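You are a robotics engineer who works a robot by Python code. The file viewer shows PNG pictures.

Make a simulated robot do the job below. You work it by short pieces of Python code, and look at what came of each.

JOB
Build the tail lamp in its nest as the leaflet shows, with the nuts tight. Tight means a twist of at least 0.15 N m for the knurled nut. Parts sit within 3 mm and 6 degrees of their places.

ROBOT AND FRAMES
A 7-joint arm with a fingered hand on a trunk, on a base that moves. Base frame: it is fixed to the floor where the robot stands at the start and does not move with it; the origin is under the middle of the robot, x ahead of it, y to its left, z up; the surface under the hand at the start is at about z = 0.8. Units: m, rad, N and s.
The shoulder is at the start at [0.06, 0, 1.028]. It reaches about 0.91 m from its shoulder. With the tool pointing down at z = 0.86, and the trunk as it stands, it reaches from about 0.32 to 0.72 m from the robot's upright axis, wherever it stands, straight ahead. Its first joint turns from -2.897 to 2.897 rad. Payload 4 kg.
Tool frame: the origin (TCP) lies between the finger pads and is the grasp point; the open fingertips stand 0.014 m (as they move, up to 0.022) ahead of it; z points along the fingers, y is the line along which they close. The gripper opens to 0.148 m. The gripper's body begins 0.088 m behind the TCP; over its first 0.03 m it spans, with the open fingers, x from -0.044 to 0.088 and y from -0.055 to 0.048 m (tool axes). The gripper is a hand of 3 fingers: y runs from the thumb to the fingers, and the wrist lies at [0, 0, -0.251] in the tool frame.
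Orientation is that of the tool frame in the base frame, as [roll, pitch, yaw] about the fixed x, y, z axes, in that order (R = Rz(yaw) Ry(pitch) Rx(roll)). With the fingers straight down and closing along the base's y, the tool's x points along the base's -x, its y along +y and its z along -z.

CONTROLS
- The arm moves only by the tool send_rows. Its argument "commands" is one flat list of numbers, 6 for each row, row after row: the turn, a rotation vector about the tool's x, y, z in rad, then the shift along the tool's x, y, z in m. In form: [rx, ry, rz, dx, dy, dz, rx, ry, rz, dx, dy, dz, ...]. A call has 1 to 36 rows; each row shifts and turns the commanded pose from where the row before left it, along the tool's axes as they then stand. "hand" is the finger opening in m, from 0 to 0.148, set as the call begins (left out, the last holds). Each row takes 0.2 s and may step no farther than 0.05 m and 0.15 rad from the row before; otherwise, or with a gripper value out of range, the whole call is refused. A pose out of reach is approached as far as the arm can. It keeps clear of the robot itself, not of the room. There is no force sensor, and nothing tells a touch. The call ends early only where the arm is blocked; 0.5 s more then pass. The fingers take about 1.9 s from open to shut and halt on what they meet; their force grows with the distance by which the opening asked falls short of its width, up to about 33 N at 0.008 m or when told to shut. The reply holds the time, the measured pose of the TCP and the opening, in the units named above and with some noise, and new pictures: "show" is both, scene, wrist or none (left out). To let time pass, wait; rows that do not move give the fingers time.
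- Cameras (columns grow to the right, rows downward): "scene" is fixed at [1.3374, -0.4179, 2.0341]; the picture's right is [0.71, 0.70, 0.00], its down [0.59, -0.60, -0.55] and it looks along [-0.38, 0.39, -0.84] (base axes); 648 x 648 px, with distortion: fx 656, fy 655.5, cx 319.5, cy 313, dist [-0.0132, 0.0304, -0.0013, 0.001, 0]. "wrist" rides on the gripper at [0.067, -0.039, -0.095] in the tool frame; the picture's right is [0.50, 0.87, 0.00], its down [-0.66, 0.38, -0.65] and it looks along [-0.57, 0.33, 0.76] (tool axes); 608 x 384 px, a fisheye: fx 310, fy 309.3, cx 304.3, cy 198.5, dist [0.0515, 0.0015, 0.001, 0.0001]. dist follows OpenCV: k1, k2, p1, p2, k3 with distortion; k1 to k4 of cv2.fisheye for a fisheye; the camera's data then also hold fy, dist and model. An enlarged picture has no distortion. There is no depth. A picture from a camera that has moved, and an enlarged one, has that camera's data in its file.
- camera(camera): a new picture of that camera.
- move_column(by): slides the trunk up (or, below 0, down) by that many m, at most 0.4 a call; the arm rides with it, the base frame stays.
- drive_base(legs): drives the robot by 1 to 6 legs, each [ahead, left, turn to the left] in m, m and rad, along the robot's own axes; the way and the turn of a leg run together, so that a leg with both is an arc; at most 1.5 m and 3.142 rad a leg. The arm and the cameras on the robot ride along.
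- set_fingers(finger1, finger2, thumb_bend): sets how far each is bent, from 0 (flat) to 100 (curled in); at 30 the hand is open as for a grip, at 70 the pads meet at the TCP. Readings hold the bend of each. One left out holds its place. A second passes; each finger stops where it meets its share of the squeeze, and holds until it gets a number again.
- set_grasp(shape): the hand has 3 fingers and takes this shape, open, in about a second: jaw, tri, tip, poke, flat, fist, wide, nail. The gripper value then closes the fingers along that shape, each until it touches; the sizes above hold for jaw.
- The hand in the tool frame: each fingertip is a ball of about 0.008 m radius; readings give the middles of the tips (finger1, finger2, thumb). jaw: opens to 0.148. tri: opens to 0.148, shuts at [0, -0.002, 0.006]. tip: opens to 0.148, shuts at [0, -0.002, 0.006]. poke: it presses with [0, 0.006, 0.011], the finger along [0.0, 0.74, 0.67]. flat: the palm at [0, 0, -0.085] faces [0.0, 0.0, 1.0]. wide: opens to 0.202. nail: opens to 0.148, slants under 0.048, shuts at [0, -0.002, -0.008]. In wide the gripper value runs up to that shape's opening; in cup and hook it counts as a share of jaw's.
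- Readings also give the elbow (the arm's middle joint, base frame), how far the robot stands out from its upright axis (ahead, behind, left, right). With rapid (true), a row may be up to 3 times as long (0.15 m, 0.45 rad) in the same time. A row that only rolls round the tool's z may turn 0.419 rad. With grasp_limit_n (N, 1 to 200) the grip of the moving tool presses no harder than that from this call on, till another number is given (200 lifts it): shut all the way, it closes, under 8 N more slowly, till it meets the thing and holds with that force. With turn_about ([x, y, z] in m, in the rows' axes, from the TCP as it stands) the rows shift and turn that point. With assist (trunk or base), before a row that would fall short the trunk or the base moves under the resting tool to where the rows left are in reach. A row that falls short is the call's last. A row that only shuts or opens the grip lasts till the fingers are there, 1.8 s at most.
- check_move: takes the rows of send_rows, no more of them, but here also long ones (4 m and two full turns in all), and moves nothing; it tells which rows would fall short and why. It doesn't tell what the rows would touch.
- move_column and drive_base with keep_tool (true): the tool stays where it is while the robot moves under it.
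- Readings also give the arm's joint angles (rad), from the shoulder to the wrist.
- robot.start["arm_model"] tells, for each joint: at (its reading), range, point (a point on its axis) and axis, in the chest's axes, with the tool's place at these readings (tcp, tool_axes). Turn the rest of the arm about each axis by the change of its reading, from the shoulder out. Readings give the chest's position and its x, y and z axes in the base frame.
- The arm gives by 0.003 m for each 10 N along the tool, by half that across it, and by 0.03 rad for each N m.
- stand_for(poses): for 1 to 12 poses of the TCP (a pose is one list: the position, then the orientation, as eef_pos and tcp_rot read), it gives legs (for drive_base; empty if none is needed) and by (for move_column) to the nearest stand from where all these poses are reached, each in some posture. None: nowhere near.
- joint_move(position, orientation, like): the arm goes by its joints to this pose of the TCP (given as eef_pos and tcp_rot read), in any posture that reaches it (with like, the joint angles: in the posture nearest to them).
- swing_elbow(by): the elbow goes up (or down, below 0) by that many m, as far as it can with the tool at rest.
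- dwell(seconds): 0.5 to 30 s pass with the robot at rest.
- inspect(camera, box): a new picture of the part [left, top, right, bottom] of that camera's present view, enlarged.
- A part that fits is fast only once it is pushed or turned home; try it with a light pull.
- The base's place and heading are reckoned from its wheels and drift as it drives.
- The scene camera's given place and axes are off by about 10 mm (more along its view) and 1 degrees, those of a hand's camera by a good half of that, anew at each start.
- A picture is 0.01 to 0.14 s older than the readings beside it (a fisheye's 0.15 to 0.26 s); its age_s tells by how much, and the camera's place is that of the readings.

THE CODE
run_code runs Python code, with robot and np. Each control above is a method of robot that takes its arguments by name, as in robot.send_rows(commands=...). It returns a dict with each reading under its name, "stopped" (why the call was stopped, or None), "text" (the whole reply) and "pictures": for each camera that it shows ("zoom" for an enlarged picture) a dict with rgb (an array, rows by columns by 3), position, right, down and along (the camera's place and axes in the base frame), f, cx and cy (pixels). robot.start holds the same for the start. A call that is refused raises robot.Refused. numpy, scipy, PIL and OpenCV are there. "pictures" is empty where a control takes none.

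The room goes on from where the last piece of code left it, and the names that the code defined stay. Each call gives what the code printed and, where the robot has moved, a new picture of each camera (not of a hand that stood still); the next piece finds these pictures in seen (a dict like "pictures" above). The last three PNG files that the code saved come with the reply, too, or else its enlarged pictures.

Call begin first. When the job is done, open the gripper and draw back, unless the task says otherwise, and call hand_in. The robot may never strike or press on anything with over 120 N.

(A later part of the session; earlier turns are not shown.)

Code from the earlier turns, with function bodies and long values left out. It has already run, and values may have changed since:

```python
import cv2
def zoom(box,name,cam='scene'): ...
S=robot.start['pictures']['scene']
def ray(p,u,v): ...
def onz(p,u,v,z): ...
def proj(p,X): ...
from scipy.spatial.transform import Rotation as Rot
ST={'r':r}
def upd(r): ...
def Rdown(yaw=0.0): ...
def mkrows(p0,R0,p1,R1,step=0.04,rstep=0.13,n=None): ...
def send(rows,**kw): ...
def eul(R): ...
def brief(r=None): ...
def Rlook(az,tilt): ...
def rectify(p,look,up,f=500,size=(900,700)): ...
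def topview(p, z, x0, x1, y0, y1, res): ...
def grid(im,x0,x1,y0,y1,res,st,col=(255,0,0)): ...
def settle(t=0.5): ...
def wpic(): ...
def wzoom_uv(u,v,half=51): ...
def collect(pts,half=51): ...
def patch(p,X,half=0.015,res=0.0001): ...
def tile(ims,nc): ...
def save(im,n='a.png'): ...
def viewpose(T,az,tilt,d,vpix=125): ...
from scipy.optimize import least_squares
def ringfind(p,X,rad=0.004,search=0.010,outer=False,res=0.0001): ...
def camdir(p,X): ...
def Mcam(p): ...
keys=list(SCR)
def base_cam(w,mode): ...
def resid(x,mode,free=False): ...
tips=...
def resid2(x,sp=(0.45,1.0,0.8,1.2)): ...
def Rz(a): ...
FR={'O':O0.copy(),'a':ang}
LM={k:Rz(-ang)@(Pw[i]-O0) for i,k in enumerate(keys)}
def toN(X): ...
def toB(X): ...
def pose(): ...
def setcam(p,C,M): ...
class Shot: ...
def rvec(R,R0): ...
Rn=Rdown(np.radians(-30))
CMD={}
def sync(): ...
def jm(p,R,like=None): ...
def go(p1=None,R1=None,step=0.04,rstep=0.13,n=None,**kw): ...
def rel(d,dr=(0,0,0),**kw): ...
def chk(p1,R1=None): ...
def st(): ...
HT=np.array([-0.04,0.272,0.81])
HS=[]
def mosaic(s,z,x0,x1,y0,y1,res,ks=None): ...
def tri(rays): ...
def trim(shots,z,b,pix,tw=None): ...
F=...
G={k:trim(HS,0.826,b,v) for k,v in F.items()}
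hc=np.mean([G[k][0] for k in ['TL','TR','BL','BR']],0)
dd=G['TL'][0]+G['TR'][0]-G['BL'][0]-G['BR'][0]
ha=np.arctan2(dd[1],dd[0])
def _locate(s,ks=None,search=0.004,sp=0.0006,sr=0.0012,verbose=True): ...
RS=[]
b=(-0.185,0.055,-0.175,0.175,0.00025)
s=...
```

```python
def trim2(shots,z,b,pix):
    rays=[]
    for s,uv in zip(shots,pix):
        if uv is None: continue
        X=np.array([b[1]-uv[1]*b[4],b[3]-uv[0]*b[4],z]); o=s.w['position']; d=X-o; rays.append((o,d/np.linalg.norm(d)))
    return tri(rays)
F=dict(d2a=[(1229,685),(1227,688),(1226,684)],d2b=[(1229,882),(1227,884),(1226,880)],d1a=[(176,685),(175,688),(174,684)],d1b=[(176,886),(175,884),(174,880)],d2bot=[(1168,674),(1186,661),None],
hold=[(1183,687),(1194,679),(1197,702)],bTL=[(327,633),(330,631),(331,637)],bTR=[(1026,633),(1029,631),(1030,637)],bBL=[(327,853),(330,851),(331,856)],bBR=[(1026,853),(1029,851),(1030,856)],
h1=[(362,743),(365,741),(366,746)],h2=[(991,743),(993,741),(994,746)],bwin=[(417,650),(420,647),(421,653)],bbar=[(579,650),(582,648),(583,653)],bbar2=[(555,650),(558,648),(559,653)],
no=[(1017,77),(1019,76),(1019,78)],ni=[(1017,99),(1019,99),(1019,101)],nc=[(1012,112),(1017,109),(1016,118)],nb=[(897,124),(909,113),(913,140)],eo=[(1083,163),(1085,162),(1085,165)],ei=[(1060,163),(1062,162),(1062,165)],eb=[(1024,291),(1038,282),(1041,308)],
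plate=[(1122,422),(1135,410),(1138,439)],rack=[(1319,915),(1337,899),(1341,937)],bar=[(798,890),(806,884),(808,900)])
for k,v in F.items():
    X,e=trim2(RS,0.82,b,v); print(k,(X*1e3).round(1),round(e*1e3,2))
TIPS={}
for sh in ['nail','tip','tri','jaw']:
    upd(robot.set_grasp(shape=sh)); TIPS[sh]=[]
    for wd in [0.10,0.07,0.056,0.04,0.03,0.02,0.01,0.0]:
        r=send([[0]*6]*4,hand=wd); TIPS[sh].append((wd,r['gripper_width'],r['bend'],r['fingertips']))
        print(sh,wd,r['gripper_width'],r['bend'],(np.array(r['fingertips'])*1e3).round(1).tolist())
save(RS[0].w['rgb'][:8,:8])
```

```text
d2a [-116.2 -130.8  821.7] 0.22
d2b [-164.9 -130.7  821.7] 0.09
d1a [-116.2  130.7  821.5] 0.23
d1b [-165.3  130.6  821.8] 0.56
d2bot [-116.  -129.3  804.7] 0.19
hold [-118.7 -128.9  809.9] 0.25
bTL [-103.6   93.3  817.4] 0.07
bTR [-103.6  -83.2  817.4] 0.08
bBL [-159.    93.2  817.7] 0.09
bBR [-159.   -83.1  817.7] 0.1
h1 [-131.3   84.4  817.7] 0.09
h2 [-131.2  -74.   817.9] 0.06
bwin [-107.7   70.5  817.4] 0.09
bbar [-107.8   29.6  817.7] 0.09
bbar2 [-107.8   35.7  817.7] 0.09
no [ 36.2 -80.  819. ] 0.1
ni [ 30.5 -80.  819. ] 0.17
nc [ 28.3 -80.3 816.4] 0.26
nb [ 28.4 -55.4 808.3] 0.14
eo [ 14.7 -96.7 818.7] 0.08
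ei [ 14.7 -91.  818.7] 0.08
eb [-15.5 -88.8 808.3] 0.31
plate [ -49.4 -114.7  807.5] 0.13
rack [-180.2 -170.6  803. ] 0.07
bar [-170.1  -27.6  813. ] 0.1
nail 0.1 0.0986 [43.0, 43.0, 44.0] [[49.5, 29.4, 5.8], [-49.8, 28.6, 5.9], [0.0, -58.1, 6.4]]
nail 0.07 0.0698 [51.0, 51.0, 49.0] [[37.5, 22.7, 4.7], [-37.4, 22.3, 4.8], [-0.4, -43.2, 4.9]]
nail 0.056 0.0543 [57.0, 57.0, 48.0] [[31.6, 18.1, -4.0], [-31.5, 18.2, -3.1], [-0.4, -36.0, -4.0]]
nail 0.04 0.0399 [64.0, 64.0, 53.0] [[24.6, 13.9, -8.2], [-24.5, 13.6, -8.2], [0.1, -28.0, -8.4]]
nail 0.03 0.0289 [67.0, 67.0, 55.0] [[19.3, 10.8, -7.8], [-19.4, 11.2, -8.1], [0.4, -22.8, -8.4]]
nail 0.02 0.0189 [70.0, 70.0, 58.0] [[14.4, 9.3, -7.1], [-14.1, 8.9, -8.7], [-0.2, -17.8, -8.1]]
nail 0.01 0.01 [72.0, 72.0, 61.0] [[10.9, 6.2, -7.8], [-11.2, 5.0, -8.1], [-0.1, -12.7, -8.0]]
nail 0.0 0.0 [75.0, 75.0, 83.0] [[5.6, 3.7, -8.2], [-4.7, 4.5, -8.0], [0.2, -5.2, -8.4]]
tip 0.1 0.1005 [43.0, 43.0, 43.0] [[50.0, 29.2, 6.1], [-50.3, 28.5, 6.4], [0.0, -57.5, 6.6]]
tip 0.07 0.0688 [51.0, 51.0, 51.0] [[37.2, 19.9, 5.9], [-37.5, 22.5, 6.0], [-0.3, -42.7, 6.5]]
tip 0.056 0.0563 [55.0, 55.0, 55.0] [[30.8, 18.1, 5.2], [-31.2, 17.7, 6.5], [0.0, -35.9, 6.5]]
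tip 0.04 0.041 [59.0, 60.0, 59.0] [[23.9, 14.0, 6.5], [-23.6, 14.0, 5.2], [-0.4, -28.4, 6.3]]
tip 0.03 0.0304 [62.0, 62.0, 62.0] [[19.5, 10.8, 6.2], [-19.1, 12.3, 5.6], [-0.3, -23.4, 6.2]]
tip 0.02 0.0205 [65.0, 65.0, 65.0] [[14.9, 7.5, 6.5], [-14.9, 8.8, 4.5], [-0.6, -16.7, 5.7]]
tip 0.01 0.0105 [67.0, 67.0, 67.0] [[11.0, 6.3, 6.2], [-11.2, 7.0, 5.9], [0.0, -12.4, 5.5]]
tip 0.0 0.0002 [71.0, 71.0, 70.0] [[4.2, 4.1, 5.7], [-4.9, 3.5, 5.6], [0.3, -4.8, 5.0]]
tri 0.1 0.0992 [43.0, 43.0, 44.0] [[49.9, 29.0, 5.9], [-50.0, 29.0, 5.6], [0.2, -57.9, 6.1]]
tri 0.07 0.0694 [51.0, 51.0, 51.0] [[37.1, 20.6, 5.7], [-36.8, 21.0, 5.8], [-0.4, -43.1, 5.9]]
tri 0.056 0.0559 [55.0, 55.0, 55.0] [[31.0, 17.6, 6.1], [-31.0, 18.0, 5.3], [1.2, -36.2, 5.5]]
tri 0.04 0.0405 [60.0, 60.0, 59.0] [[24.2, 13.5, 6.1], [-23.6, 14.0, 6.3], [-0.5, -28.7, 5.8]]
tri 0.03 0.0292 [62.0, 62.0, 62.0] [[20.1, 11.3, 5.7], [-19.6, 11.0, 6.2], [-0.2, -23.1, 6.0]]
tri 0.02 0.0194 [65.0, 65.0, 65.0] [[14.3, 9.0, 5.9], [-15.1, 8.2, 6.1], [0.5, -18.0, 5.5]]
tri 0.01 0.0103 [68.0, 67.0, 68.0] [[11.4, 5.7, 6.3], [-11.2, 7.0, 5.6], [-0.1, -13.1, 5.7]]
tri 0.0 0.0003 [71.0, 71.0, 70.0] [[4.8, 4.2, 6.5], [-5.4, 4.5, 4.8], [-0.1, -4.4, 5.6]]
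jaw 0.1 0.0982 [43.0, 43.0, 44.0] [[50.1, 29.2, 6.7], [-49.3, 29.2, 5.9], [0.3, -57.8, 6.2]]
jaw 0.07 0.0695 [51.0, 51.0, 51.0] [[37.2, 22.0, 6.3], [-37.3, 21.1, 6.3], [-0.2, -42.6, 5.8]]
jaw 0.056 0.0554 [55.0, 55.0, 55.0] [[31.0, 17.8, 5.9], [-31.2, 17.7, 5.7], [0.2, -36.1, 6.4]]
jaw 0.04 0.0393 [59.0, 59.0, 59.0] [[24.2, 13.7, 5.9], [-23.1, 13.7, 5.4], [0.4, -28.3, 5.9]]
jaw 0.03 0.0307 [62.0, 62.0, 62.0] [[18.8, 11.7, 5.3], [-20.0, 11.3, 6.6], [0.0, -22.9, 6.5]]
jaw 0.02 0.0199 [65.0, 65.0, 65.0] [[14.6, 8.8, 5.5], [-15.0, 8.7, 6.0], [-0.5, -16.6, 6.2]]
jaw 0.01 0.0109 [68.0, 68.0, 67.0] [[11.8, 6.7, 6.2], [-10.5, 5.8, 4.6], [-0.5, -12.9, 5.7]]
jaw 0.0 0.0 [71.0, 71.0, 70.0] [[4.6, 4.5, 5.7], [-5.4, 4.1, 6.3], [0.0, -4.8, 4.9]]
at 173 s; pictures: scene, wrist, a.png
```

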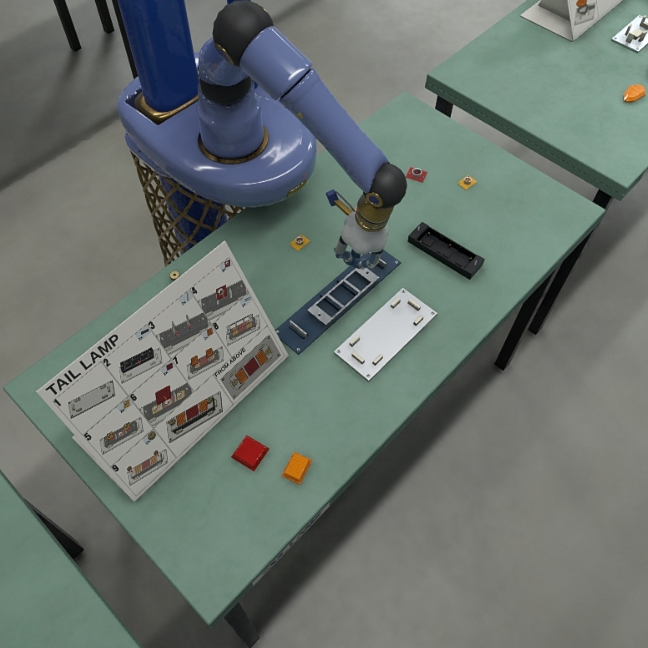

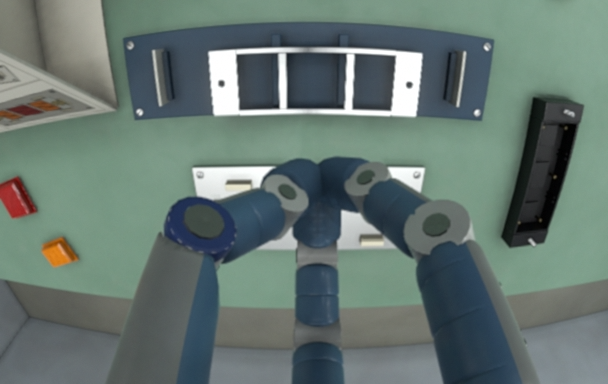

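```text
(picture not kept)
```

```python
SC=dict(S); setcam(SC,toN(S['position']),Rz(-FR['a'])@Mcam(S))
pT=np.array([-0.02,0.05,1.15]); v=pT-SC['position']; v/=np.linalg.norm(v)
# tool x along -v (towards camera) ; tool z as far down as possible
zt=np.array([0,0,-1.])-v*(-v[2]); zt/=np.linalg.norm(zt); 
for sgn in [1,-1]:
    xt=sgn*v; Rs=np.stack([xt,np.cross(zt,xt),zt],1); print(sgn,zt,np.degrees(np.linalg.norm(rvec(Rs,CMD['R']))),chk(pT,Rs)[:200])
```

```text
1 [ 0.38156372 -0.62681177 -0.67934979] 62.91903175722679 every row is in reach
fingertips at the last pose, as now bent (base frame): [[0.903, 0.275, 1.142], [0.907, 0.269, 1.15], [0.897, 0.267, 1.147]]
-1 [ 0.38156372 -0.62681177 -0.67934979] 150.4670477815544 every row is in reach
fingertips at the last pose, as now bent (base frame): [[0.9, 0.264, 1.15], [0.896, 0.27, 1.142], [0.905, 0.273, 1.147]]
at 173 s; pictures: scene, wrist
```

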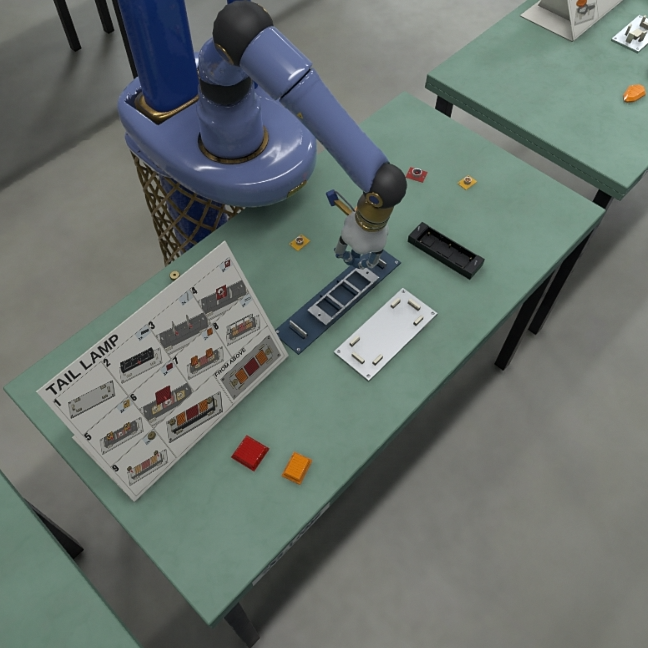

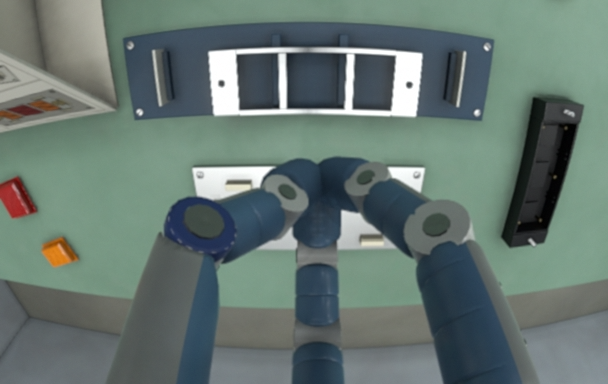

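```python
xt=v; Rs=np.stack([xt,np.cross(zt,xt),zt],1)
pT=np.array([-0.02,0.05,1.15])
go([-0.08,0.05,1.1]); go(pT,Rs); st()
def szoom(X,size=0.25):
    u,v=proj(SC,X)[0]; d=np.linalg.norm(np.array(X)-SC['position']); h=int(max(54,size/2/d*656))
    u=int(np.clip(u,h,648-h)); v=int(np.clip(v,h,648-h))
    z=robot.inspect(camera='scene',box=[u-h,v-h,u+h,v+h])['pictures']['zoom']; return setcam(z,SC['position'],Mcam(SC))
sobs=[]
for k in keys:
    z=szoom(LM[k]); Xw,sc,e,rf=ringfind(z,LM[k],outer=(k[0]=='n'),search=0.025); print(k,((Xw-LM[k])*1e3).round(1),round(sc,2),round(e*1e3,2),round(rf*1e3,2))
    if sc>1.5: sobs.append((LM[k],camdir(z,Xw)))
C0,M0=SC['position'].copy(),Mcam(SC)
def res(x):
    C=C0+x[:3]; M=Rot.from_rotvec(x[3:]).as_matrix()@M0
    return np.concatenate([np.cross(M.T@(X-C),d)/0.0001 for X,d in sobs]+[x[:3]/0.012,x[3:]/0.017])
f=least_squares(res,np.zeros(6),x_scale=0.001,loss='soft_l1',f_scale=2); print(f.x,(f.fun[:-6].reshape(-1,3)*0.1).round(2))
setcam(SC,C0+f.x[:3],Rot.from_rotvec(f.x[3:]).as_matrix()@M0)
def planeview(p,O,ex,ey,w,h,res):
    # picture right = ex, down = ey, centre O
    a=np.arange(-w/2,w/2,res); c=np.arange(-h/2,h/2,res); A,Cc=np.meshgrid(a,c)
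    X=np.array(O)+A[...,None]*np.array(ex)+Cc[...,None]*np.array(ey)
    m=proj(p,X.reshape(-1,3)).reshape(len(c),len(a),2).astype(np.float32)
    return cv2.remap(p['rgb'],m[...,0],m[...,1],cv2.INTER_CUBIC)
ims=[]
for wd in [0.008,0.02,0.056]:
    send([[0]*6]*6,hand=wd); settle(); p,R=pose(); O=p+R@np.array([0,-0.01,-0.035]); z=szoom(O,0.15)
    im=planeview(z,O,R[:,1],R[:,2],0.13,0.13,0.00028).copy()
    for y in np.arange(-0.07,0.06,0.01):
        for zz in np.arange(-0.09,0.03,0.01): cv2.circle(im,(int(round((y+0.075)/0.00028)),int(round((zz+0.1)/0.00028))),1,(255,0,0) if abs(y)>1e-6 and abs(zz)>1e-6 else (255,255,0),-1)
    cv2.circle(im,(int(round((-wd/2-0.008+0.075)/0.00028)),int(round((0.106)/0.00028))),int(0.008/0.00028),(255,255,0),1)
    ims.append(im)
save(tile(ims,3))
```

```text
t 177.0 p [ -19.4   47.9 1151. ] err [ 0.6 -2.1  1. ] [-1. -1.  9.] w 0.0 q [-0.024, 0.353, 0.424, 1.794, -1.086, 1.169, 0.379] chest 1.1523
n1 [-3.  -5.8  0. ] 2.7 0.05 3.96
n2 [-1.7 -3.6  0. ] 2.59 0.06 4.01
n3 [-0.9 -4.5  0. ] 2.78 0.11 3.97
n4 [-2.1 -6.6  0. ] 2.8 0.04 3.96
r1 [-4.8 -4.9  0. ] 2.4 0.07 3.51
r2 [-3.1 -1.6  0. ] 2.56 0.06 3.63
r3 [-2.4 -2.3  0. ] 2.4 0.06 3.61
r4 [-4.1 -5.7  0. ] 2.53 0.05 3.53
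[-0.00605766  0.01601092 -0.00593877 -0.00236087 -0.00710999  0.00646009] [[-0.02 -0.04  0.  ]
 [-0.07  0.05  0.01]
 [ 0.05  0.04 -0.01]
 [-0.02 -0.01  0.  ]
 [ 0.06  0.11  0.  ]
 [-0.02 -0.02  0.  ]
 [ 0.05 -0.06 -0.01]
 [-0.02 -0.07  0.  ]]
at 184 s; pictures: scene, wrist, a.png
```

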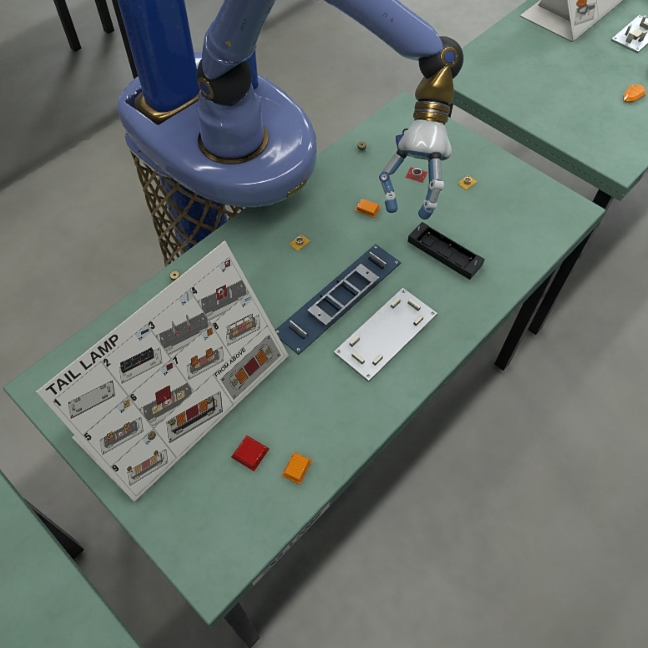

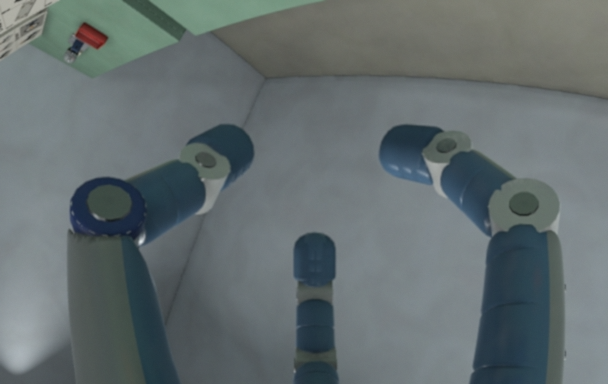

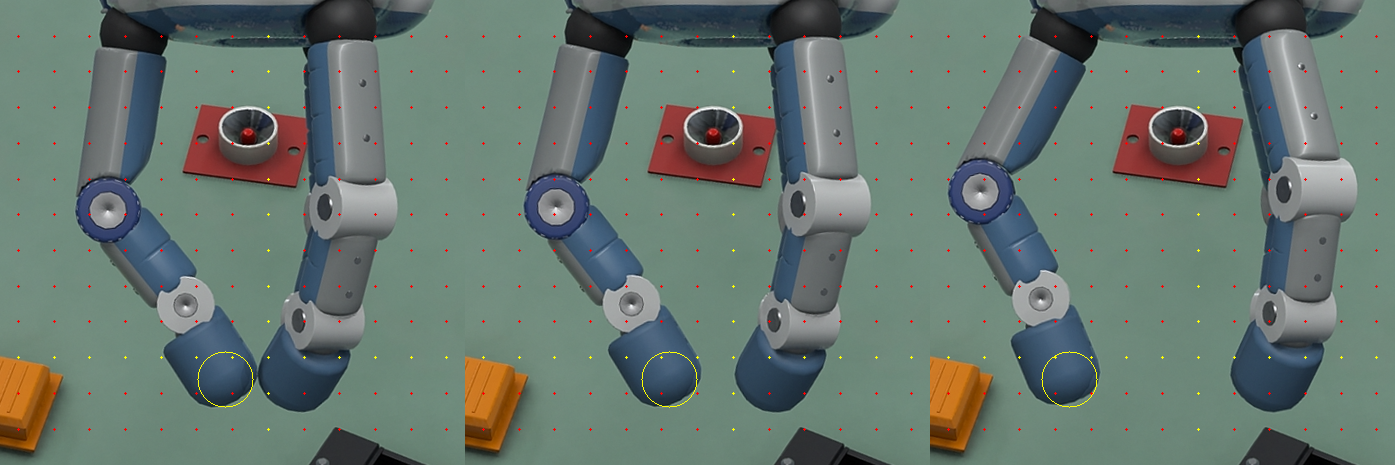

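```python
go([-0.1,0.05,1.1],Rn,hand=0.148); st()
PX=dict(nut1=(174,275),nut2=(361,147),redb=(416,174),yb1=(467,182),yb2=(299,242),ol1=(368,208),ol2=(297,467),rl=(250,452))
ims=[]; SZ={}
for k,(u,v) in PX.items():
    X=onz(SC,u,v,0.805); X[2]=0.801; X[:2]=X[:2].round(2); z=szoom(X); SZ[k]=z; print(k,X)
    b=(X[0]-0.04,X[0]+0.04-1e-9,X[1]-0.04,X[1]+0.04-1e-9,0.00025)
    ims.append(grid(topview(z,0.801,*b),*b,0.02))
save(tile(ims,4))
```

```text
t 186.1 p [ -99.1   49.9 1099.8] err [ 0.9 -0.1 -0.2] [ 3. -6. 10.] w 0.1481 q [0.522, 0.316, 0.637, 1.789, -0.206, 1.1, -0.892] chest 1.1528
nut1 [-0.45  -0.22   0.801]
nut2 [-0.42   0.39   0.801]
redb [-0.25   0.41   0.801]
yb1 [-0.14   0.48   0.801]
yb2 [-0.31   0.05   0.801]
ol1 [-0.27   0.24   0.801]
ol2 [ 0.07  -0.35   0.801]
rl [-0.01  -0.39   0.801]
at 186 s; pictures: scene, wrist, a.png
```

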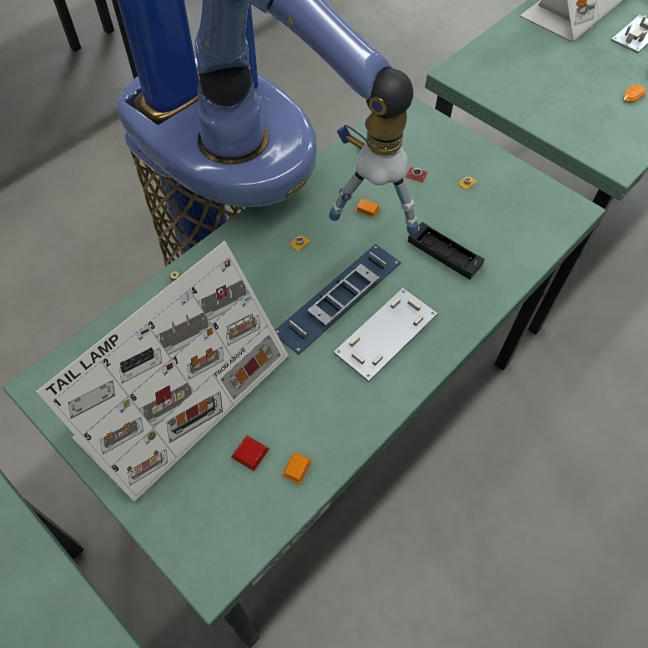

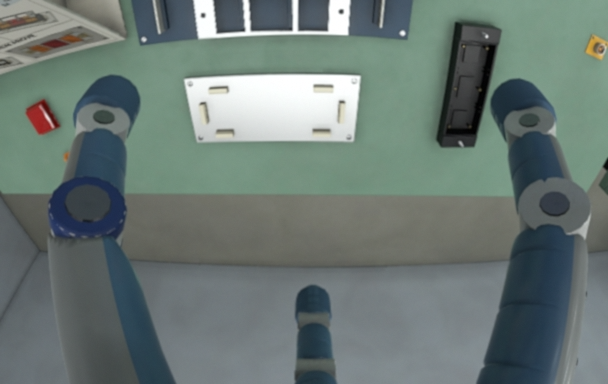

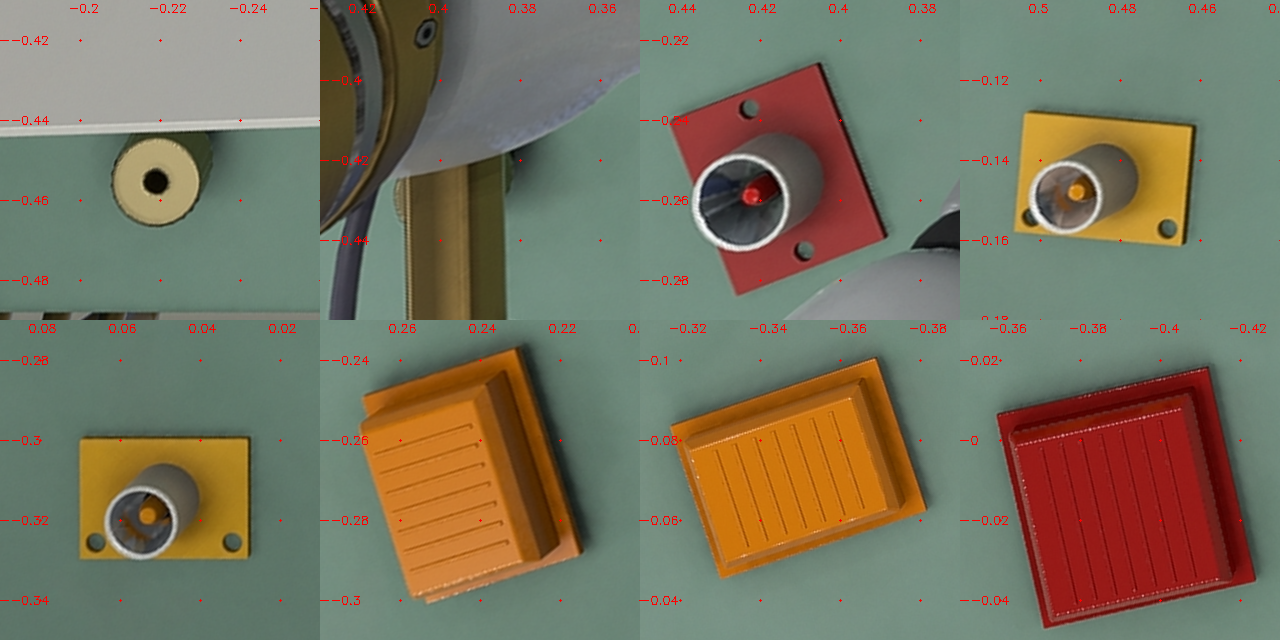

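```python
PT=dict(redb=(-0.2545,0.415,0.805),yb1=(-0.1445,0.484,0.805),ol1=(-0.267,0.241,0.805),nut2=(-0.415,0.39,0.805))
SV=[]
for T,az,tl,d in [((-0.23,0.38,0.8),0,0,0.27),((-0.23,0.38,0.8),-90,0,0.27),((-0.25,0.38,0.8),100,0,0.27)]:
    p1,R1=viewpose(T,az,tl,d,vpix=125); print(p1,chk(p1,R1)[:60])
    go(p1,R1); st(); s=Shot()
    for k,X in PT.items():
        if s.visible(X): s.zoom(k,X,0.08)
    s.locate(['r2','r3','n2','n3']); SV.append(s)
ims=[]
for s in SV:
    for k in PT: ims.append(cv2.resize(s.z[k]['rgb'],(304,304),interpolation=cv2.INTER_AREA) if k in s.z else np.zeros((304,304,3),np.uint8))
save(tile(ims,4))
```

```text
[-0.27511241  0.38078908  0.94603459] every row is in reach
fingertips at the last pose, as now be
t 188.8 p [-276.6  378.   944.7] err [-1.5 -2.8 -1.3] [-1.  1.  6.] w 0.1481 q [-0.422, 0.564, 0.62, 2.033, -0.504, 0.698, 0.291] chest 1.1529
loc [] rms 0.00 corr [0. 0. 0. 0. 0. 0.]
[-0.22921092  0.42511241  0.94603459] every row is in reach
fingertips at the last pose, as now be
t 192.4 p [-229.1  424.2  945.8] err [ 0.1 -0.9 -0.2] [-2. -1.  4.] w 0.1481 q [-0.733, 0.63, 0.236, 1.77, -0.202, 0.768, 1.571] chest 1.1526
loc ['r2'] rms 0.01 corr [-0.8  0.3 -0.6  0.8  0.5 -0.7]
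[-0.2429434   0.33543592  0.94603459] would fall short: row 22, 23 (row 22: joint 7 at its end (1 
OFF [-1.2  5.8  0.6] [  0.  -3. 201.] None
t 197.8 p [-244.1  341.2  946.6] err [-1.2  5.8  0.6] [  0.  -3. 201.] w 0.1481 q [-1.801, 1.55, -1.71, 2.053, 1.487, 1.684, 3.012] chest 1.1445
loc [] rms 0.00 corr [0. 0. 0. 0. 0. 0.]
at 198 s; pictures: scene, wrist, a.png
```

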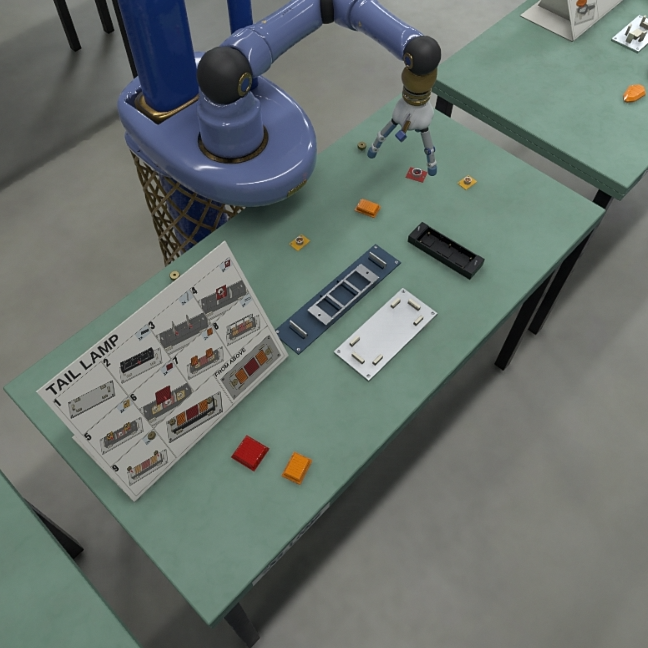

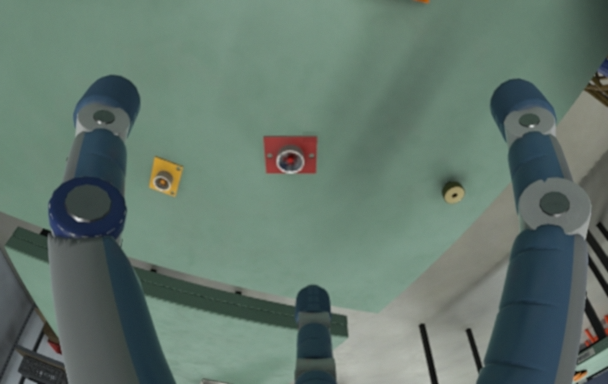

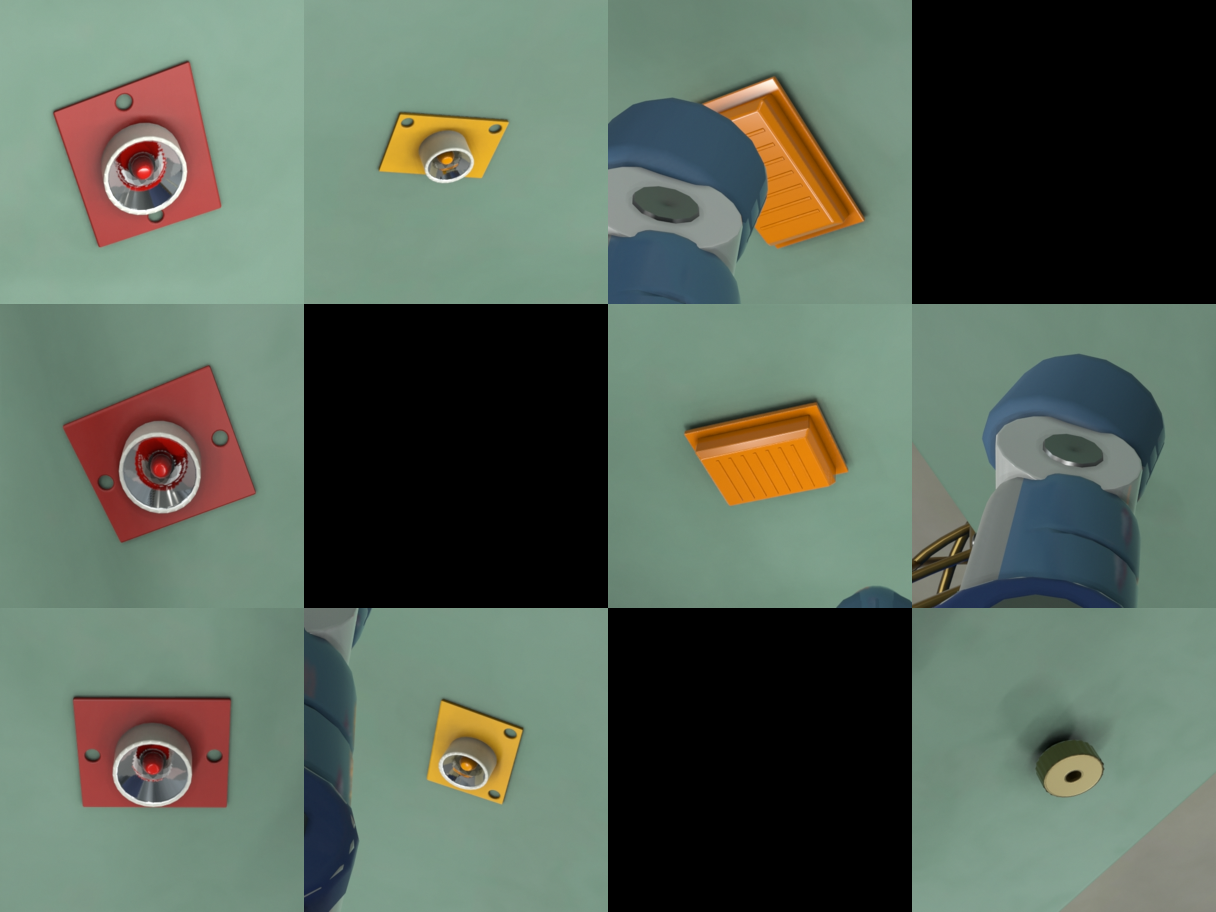

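```python
sync(); go(CMD['p']+[0,0,0.08])
def rows_yaw(p0,R0,p1,R1,turn,step,rstep):
    # go the long way round if turn (rad about z) is given
    n=int(np.ceil(abs(turn)/1.5)); rows=[]; p,R=p0,R0
    Rr=Rot.from_matrix(R1@(Rz(turn)@R0).T).as_rotvec()
    for i in range(1,n+1):
        pn=p0+(p1-p0)*i/n; Rn_=Rot.from_rotvec(Rr*i/n).as_matrix()@Rz(turn*i/n)@R0
        rows+=mkrows(p,R,pn,Rn_,step,rstep); p,R=pn,Rn_
    return rows
def go(p1=None,R1=None,step=0.04,rstep=0.13,n=None,turn=None,check=True,**kw):
    if R1 is None: R1=CMD['R']
    p1=CMD['p'].copy() if p1 is None else np.array(p1,float)
    rows=mkrows(CMD['p'],CMD['R'],p1,R1,step,rstep,n) if turn is None else rows_yaw(CMD['p'],CMD['R'],p1,R1,turn,step,rstep)
    if check and (np.linalg.norm(p1-CMD['p'])>0.02 or np.linalg.norm(rvec(R1,CMD['R']))>0.1):
        tx=robot.check_move(commands=[float(x) for row in rows[:36] for x in row])['text']
        if not tx.startswith('every'): raise RuntimeError(tx)
    r=send(rows,**kw)
    CMD['p'],CMD['R']=p1,R1.copy()
    p,R=pose()
    if r['stopped'] or np.linalg.norm(p-p1)>0.004 or np.linalg.norm(rvec(R,R1))>0.03: print('OFF',((p-p1)*1e3).round(1),(rvec(R,R1)*1e3).round(0),r['stopped'])
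    return r
go([-0.2,0.33,1.03],Rdown(np.radians(-90)),turn=np.radians(210)); st()
jm([-0.17,0.3,1.03],Rdown(np.radians(-90)),like=[-0.55,0.5,0,1.8,0,0.9,0.6]); st()
def trz(lst): 
    return tri([ray(z,u,v) for z,u,v in lst])
def T_(i,k,u,v): 
    j=list(PT).index(k); return (SV[i].z[k],(u-304*j)*2+0.5,(v-304*i)*2+0.5)
for nm,l in dict(rcup=[T_(0,'redb',145,175),T_(1,'redb',160,473),T_(2,'redb',152,773)],rh1=[T_(0,'redb',124,101),T_(1,'redb',106,482),T_(2,'redb',215,756)],rh2=[T_(0,'redb',156,215),T_(1,'redb',220,438),T_(2,'redb',93,755)],
  ycup=[T_(0,'yb1',449,165),T_(2,'yb1',463,771)],yh1=[T_(0,'yb1',407,122),T_(2,'yb1',511,733)],yh2=[T_(0,'yb1',495,128),T_(2,'yb1',494,794)]).items():
    X,e=trz(l); print(nm,(X*1e3).round(1),round(e*1e3,2))
go(*viewpose((-0.267,0.241,0.805),-60,0,0.2)); s=Shot(); s.zoom('ol1',PT['ol1']); s.locate(['r2','r3','n2','n3']); sO=s
go(*viewpose((-0.415,0.39,0.805),-150,-10,0.2)); s=Shot(); s.zoom('nut2',PT['nut2']); sN=s; st()
save(tile([sO.z['ol1']['rgb'],sN.z['nut2']['rgb']],2),'a.png'); save(tile([SV[1].z['ol1']['rgb'],SV[2].z['nut2']['rgb']],2),'b.png')
```

```text
t 205.1 p [-201.   328.9 1030.5] err [-1.  -1.1  0.5] [2. 1. 2.] w 0.1481 q [-1.7, 1.016, -1.529, 1.897, 1.052, 1.37, -0.154] chest 1.1522
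t 207.7 p [-169.6  298.8 1030.5] err [ 0.4 -1.2  0.5] [ 2. -1.  1.] w 0.1481 q [-0.546, 0.372, 0.086, 1.871, -0.037, 0.899, 0.63] chest 1.1519
rcup [-254.   415.3  810.2] 0.71
rh1 [-272.   408.4  800.4] 0.72
rh2 [-236.4  422.2  800.5] 0.81
ycup [-144.   482.5  812.2] 0.54
yh1 [-156.9  466.1  802.2] 0.66
yh2 [-153.5  500.5  801.7] 0.58
loc [] rms 0.00 corr [0. 0. 0. 0. 0. 0.]
t 213.1 p [-390.4  404.   884.5] err [ 0.5  1.1 -0.8] [-2.  3. -3.] w 0.1481 q [-1.389, 0.653, -0.291, 2.037, 0.456, 0.674, 2.307] chest 1.1519
at 213 s; pictures: scene, wrist, a.png, b.png
```

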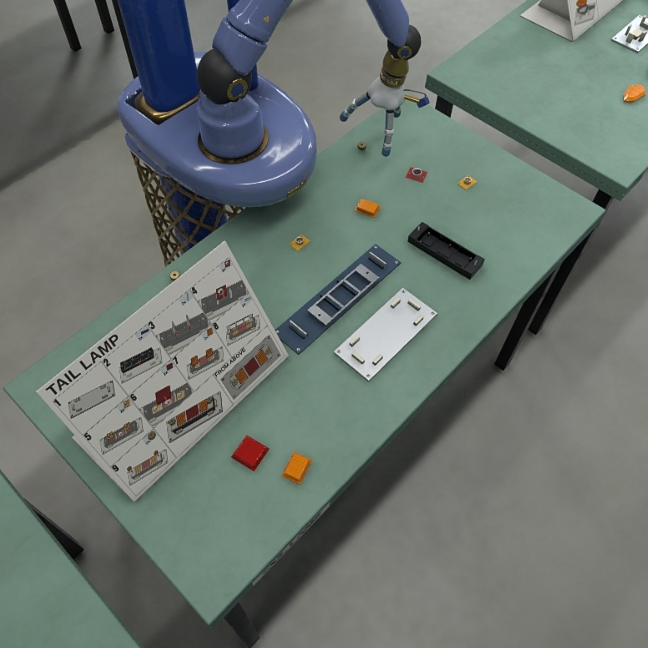

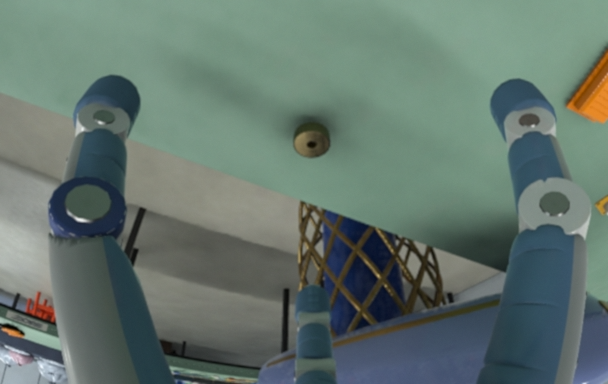

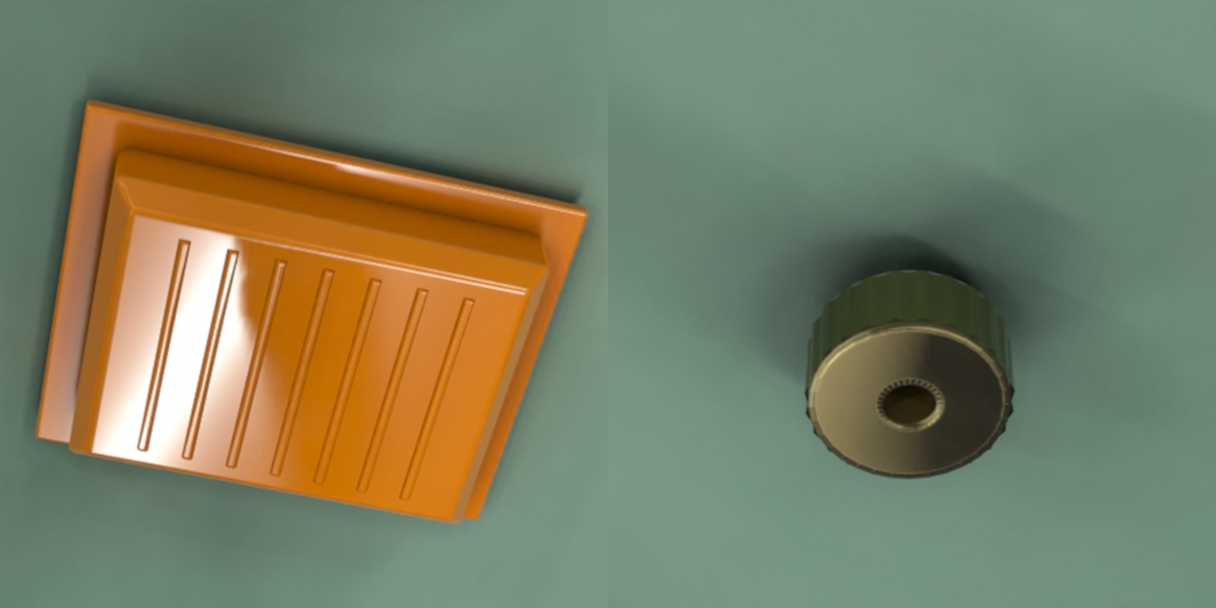

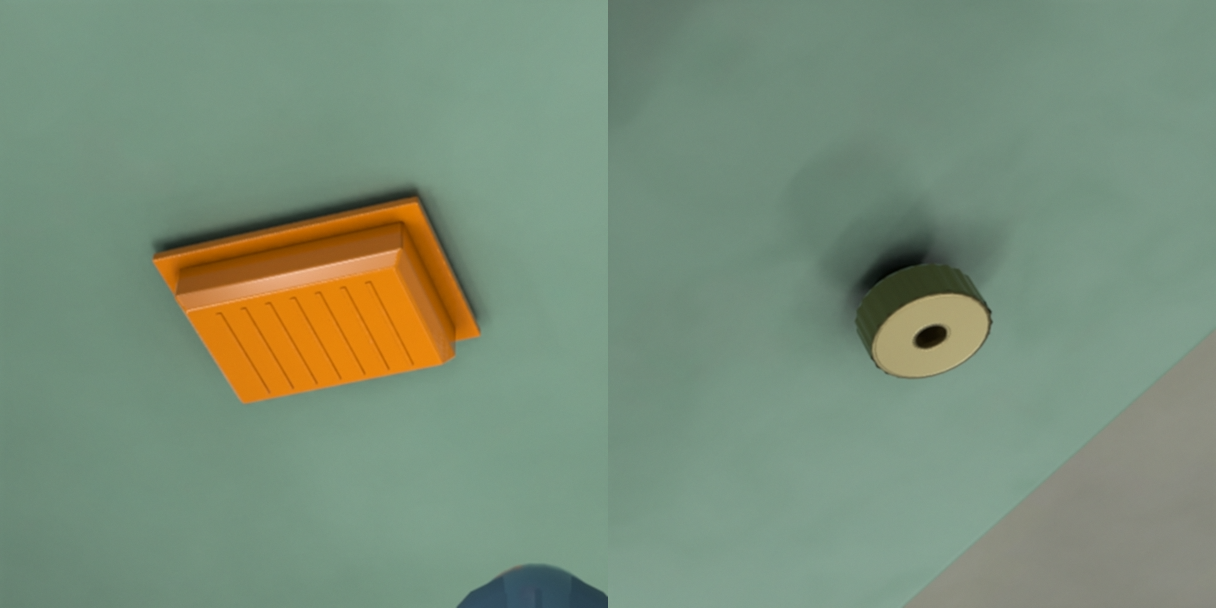

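```python
A_,B_=sO.z['ol1'],SV[1].z['ol1']
Ld={}
for nm,(a,b_) in dict(f1=((88,103),(153,260)),f2=((587,213),(417,198)),f3=((479,518),(479,333)),b1=((120,150),(180,269)),b2=((541,234),(402,222)),s1=((114,178),(177,296)),s2=((548,266),(403,247)),t1=((133,208),(188,313)),t2=((527,290),(397,265)),t3=((455,521),(442,365)),t4=((92,452),(244,403))).items():
    X,e=trz([(A_,*a),(B_,*b_)]); Ld[nm]=X; print(nm,(X*1e3).round(1),round(e*1e3,2))
for a,b_ in [('f1','f2'),('f2','f3'),('b1','b2'),('s1','s2'),('t1','t2'),('t2','t3')]: print(a,b_,np.linalg.norm(Ld[a]-Ld[b_]).round(4))
X,e=trz([(sN.z['nut2'],910-608,403),(SV[2].z['nut2'],930-608,336)]); print('nut top',X,e)
for u,v in [(808-608,402),(1012-608,402),(910-608,326),(910-608,477),(880-608,403),(943-608,403)]: print((onz(sN.z['nut2'],u,v,X[2])-X).round(4))
o,d=ray(sN.z['nut2'],910-608,270); 
for zz in np.arange(0.800,0.815,0.002): print(zz,np.linalg.norm((o+d*(zz-o[2])/d[2]-X)[:2]).round(4))
```

```text
f1 [-298.3  250.5  803.3] 0.47
f2 [-246.7  266.8  802.8] 0.93
f3 [-234.9  229.2  804. ] 1.05
b1 [-293.3  247.8  803.2] 0.59
b2 [-249.9  262.7  804.7] 0.48
s1 [-293.3  247.3  809.6] 0.44
s2 [-249.4  262.1  810.6] 0.56
t1 [-290.7  247.2  813.7] 0.4
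t2 [-250.6  259.5  812.7] 0.55
t3 [-242.2  233.1  815.3] 0.91
t4 [-282.   219.9  814.1] 0.84
f1 f2 0.0542
f2 f3 0.0394
b1 b2 0.046
s1 s2 0.0462
t1 t2 0.042
t2 t3 0.0278
nut top [-0.41886152  0.38779381  0.81444691] 4.920352200922168e-05
[-0.0054  0.0098  0.    ]
[ 0.0058 -0.0096  0.    ]
[0.0091 0.0055 0.    ]
[-0.0095 -0.0057  0.    ]
[-0.0016  0.0029  0.    ]
[ 0.0019 -0.0031  0.    ]
0.8 0.0069
0.802 0.0084
0.804 0.0099
0.806 0.0114
0.808 0.0129
0.81 0.0144
0.812 0.0159
0.8140000000000001 0.0174
at 213 s; pictures: none, as the robot has not moved
```

```python
go(CMD['p']+[0,0,0.12])
Rg=Rdown(ha); pg=np.r_[hc[:2],0.821]+0.012*Rg[:,1]
go(pg+[0,0,0.13],Rg,hand=0.102); st()
go(pg+[0,0,0.05]); s=Shot().locate(['n2','n3','r2','r3']); print((s.p-CMD['p'])*1e3,rvec(s.R,Rg)*1e3)
go(pg,step=0.015); st(); print(ST['r']['fingertips'])
save(szoom(pg,0.25)['rgb'])
```

```text
Traceback (most recent call last):
  File "code33", line 4, in <module>
    go(pg+[0,0,0.13],Rg,hand=0.102); st()
    ~~^^^^^^^^^^^^^^^^^^^^^^^^^^^^^
  File "code31", line 17, in go
    if not tx.startswith('every'): raise RuntimeError(tx)
                                   ^^^^^^^^^^^^^^^^^^^^^^
RuntimeError: would fall short: row 14, 15, 16, 17, 18, 19, 20, 21, 22, 23, 24 (row 14: joint 7 at its end (1 is at the shoulder); short by 0.003 m and 0.017 rad; another posture of the arm reaches the last pose; with assist the robot looks for a place from which the rows are in reach)
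fingertips at the last pose, as now bent (base frame): [[0.794, 0.533, 0.945], [0.935, 0.546, 0.945], [0.875, 0.416, 0.945]]
at 214 s; pictures: scene, wrist
```

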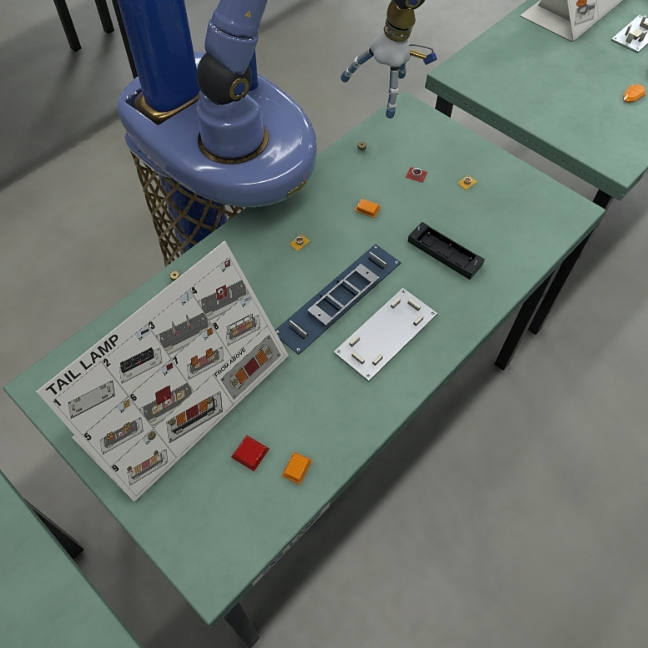

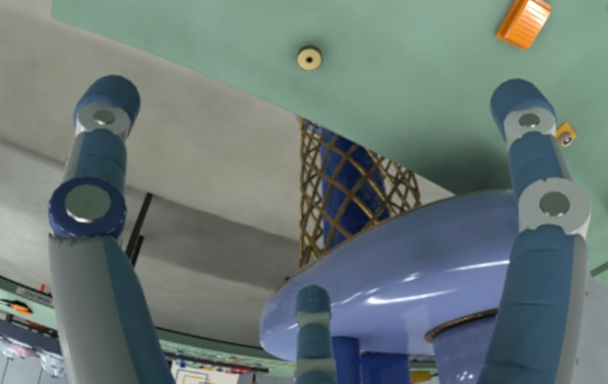

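```python
def yawof(R): return np.arctan2(-R[0,1],R[1,1])
def wrap(a): return (a+np.pi)%(2*np.pi)-np.pi
def mv(p1,R1,**kw):
    r=ST['r']; bx,by,bh=r['robot x, y, heading']; sh=toN([bx+0.06*np.cos(bh),by+0.06*np.sin(bh),0])
    az=lambda p:np.arctan2(p[1]-sh[1],p[0]-sh[0])
    dy=wrap(yawof(R1)-yawof(CMD['R'])); q7=r['joint angles'][6]+az(p1)-az(CMD['p'])
    dy=min([dy,dy-2*np.pi,dy+2*np.pi],key=lambda d:abs(q7-d))
    return go(p1,R1,turn=dy if abs(dy)>1.5 else None,**kw)
mv(pg+[0,0,0.13],Rg,hand=0.102); st()
go(pg+[0,0,0.05]); s=Shot().locate(['n2','n3','r2','r3']); print((s.p-CMD['p'])*1e3,rvec(s.R,Rg)*1e3)
go(pg,step=0.015); st(); print(ST['r']['fingertips'])
save(szoom(pg,0.25)['rgb'])
```

```text
t 219.9 p [-45.2 274.7 951.1] err [ 1.1 -1.4  0.1] [-5.  3.  2.] w 0.0992 q [-0.271, 0.761, 0.269, 1.503, -0.237, 0.915, -1.047] chest 1.1519
loc ['n3'] rms 0.01 corr [ 0.7  0.9 -0.   0.2 -0.2  0.7]
[ 0.21582356  0.8620649  -0.53904014] [-4.99320019 -1.24218051  0.60394536]
t 222.6 p [-45.2 275.7 819. ] err [ 1.  -0.4 -2. ] [-6.  1. -1.] w 0.0992 q [-0.307, 1.011, 0.215, 1.484, -0.297, 0.681, -1.004] chest 1.1519
[[0.0509, 0.0287, 0.0058], [-0.0508, 0.0293, 0.0055], [-0.0001, -0.0585, 0.006]]
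at 223 s; pictures: scene, wrist, a.png
```

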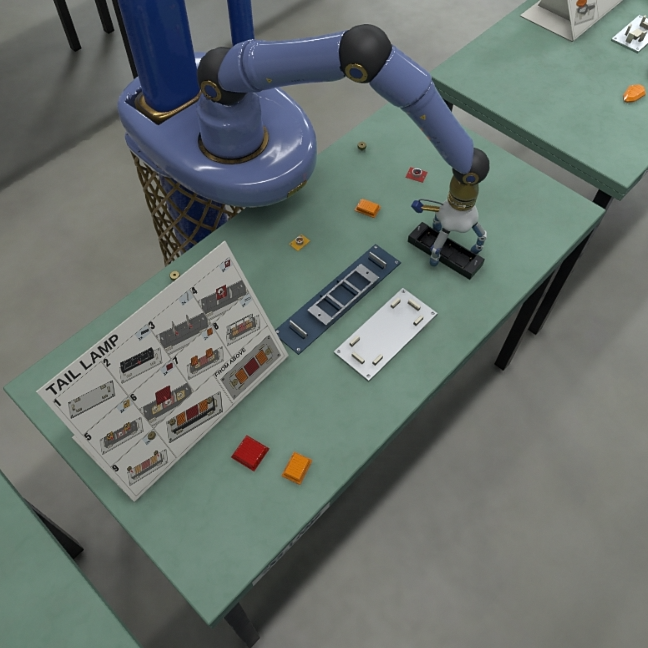

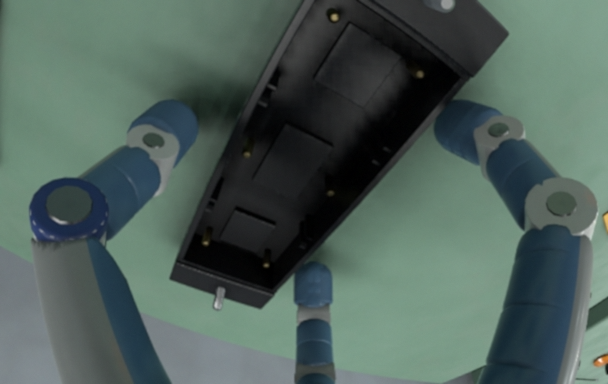

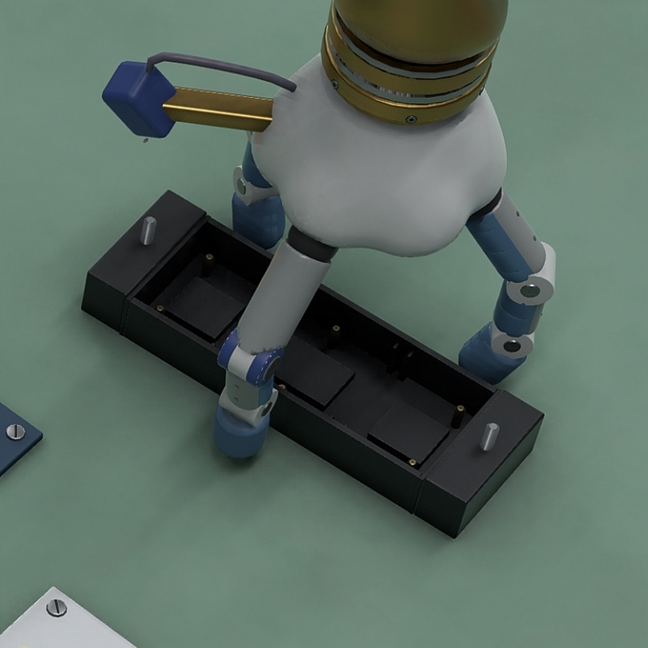

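```python
def hand(w,n=6,lim=None):
    kw={} if lim is None else dict(grasp_limit_n=lim)
    r=send([[0]*6]*n,hand=w,**kw); tips(); return r
def tips():
    r=ST['r']; T=np.array(r['fingertips'])*1e3; print('w',r['gripper_width'],r['bend'],'r',np.hypot(T[:,0],T[:,1]).round(1),'z',T[:,2].round(1)); return T
rel([0,0,0.002]); hand(0.0,8,lim=15); st()
rel([0,0,0.03],step=0.008); tips(); st()
save(szoom(pg,0.25)['rgb'])
```

```text
w 0.0659 [58.0, 58.0, 48.0] r [30.8 30.  48. ] z [3.9 4.4 6.6]
t 226.2 p [-46.2 275.5 821.9] err [ 0.  -0.7 -1.1] [-6.  1. -1.] w 0.0659 q [-0.307, 1.007, 0.215, 1.485, -0.297, 0.684, -1.004] chest 1.1519
w 0.0666 [58.0, 58.0, 48.0] r [30.8 30.  49.3] z [3.9 4.4 6.5]
t 227.4 p [-46.2 275.6 853.1] err [ 0.  -0.6  0.1] [-6. -1.  1.] w 0.0666 q [-0.295, 0.941, 0.23, 1.506, -0.288, 0.73, -1.011] chest 1.1519
at 227 s; pictures: scene, wrist, a.png
```

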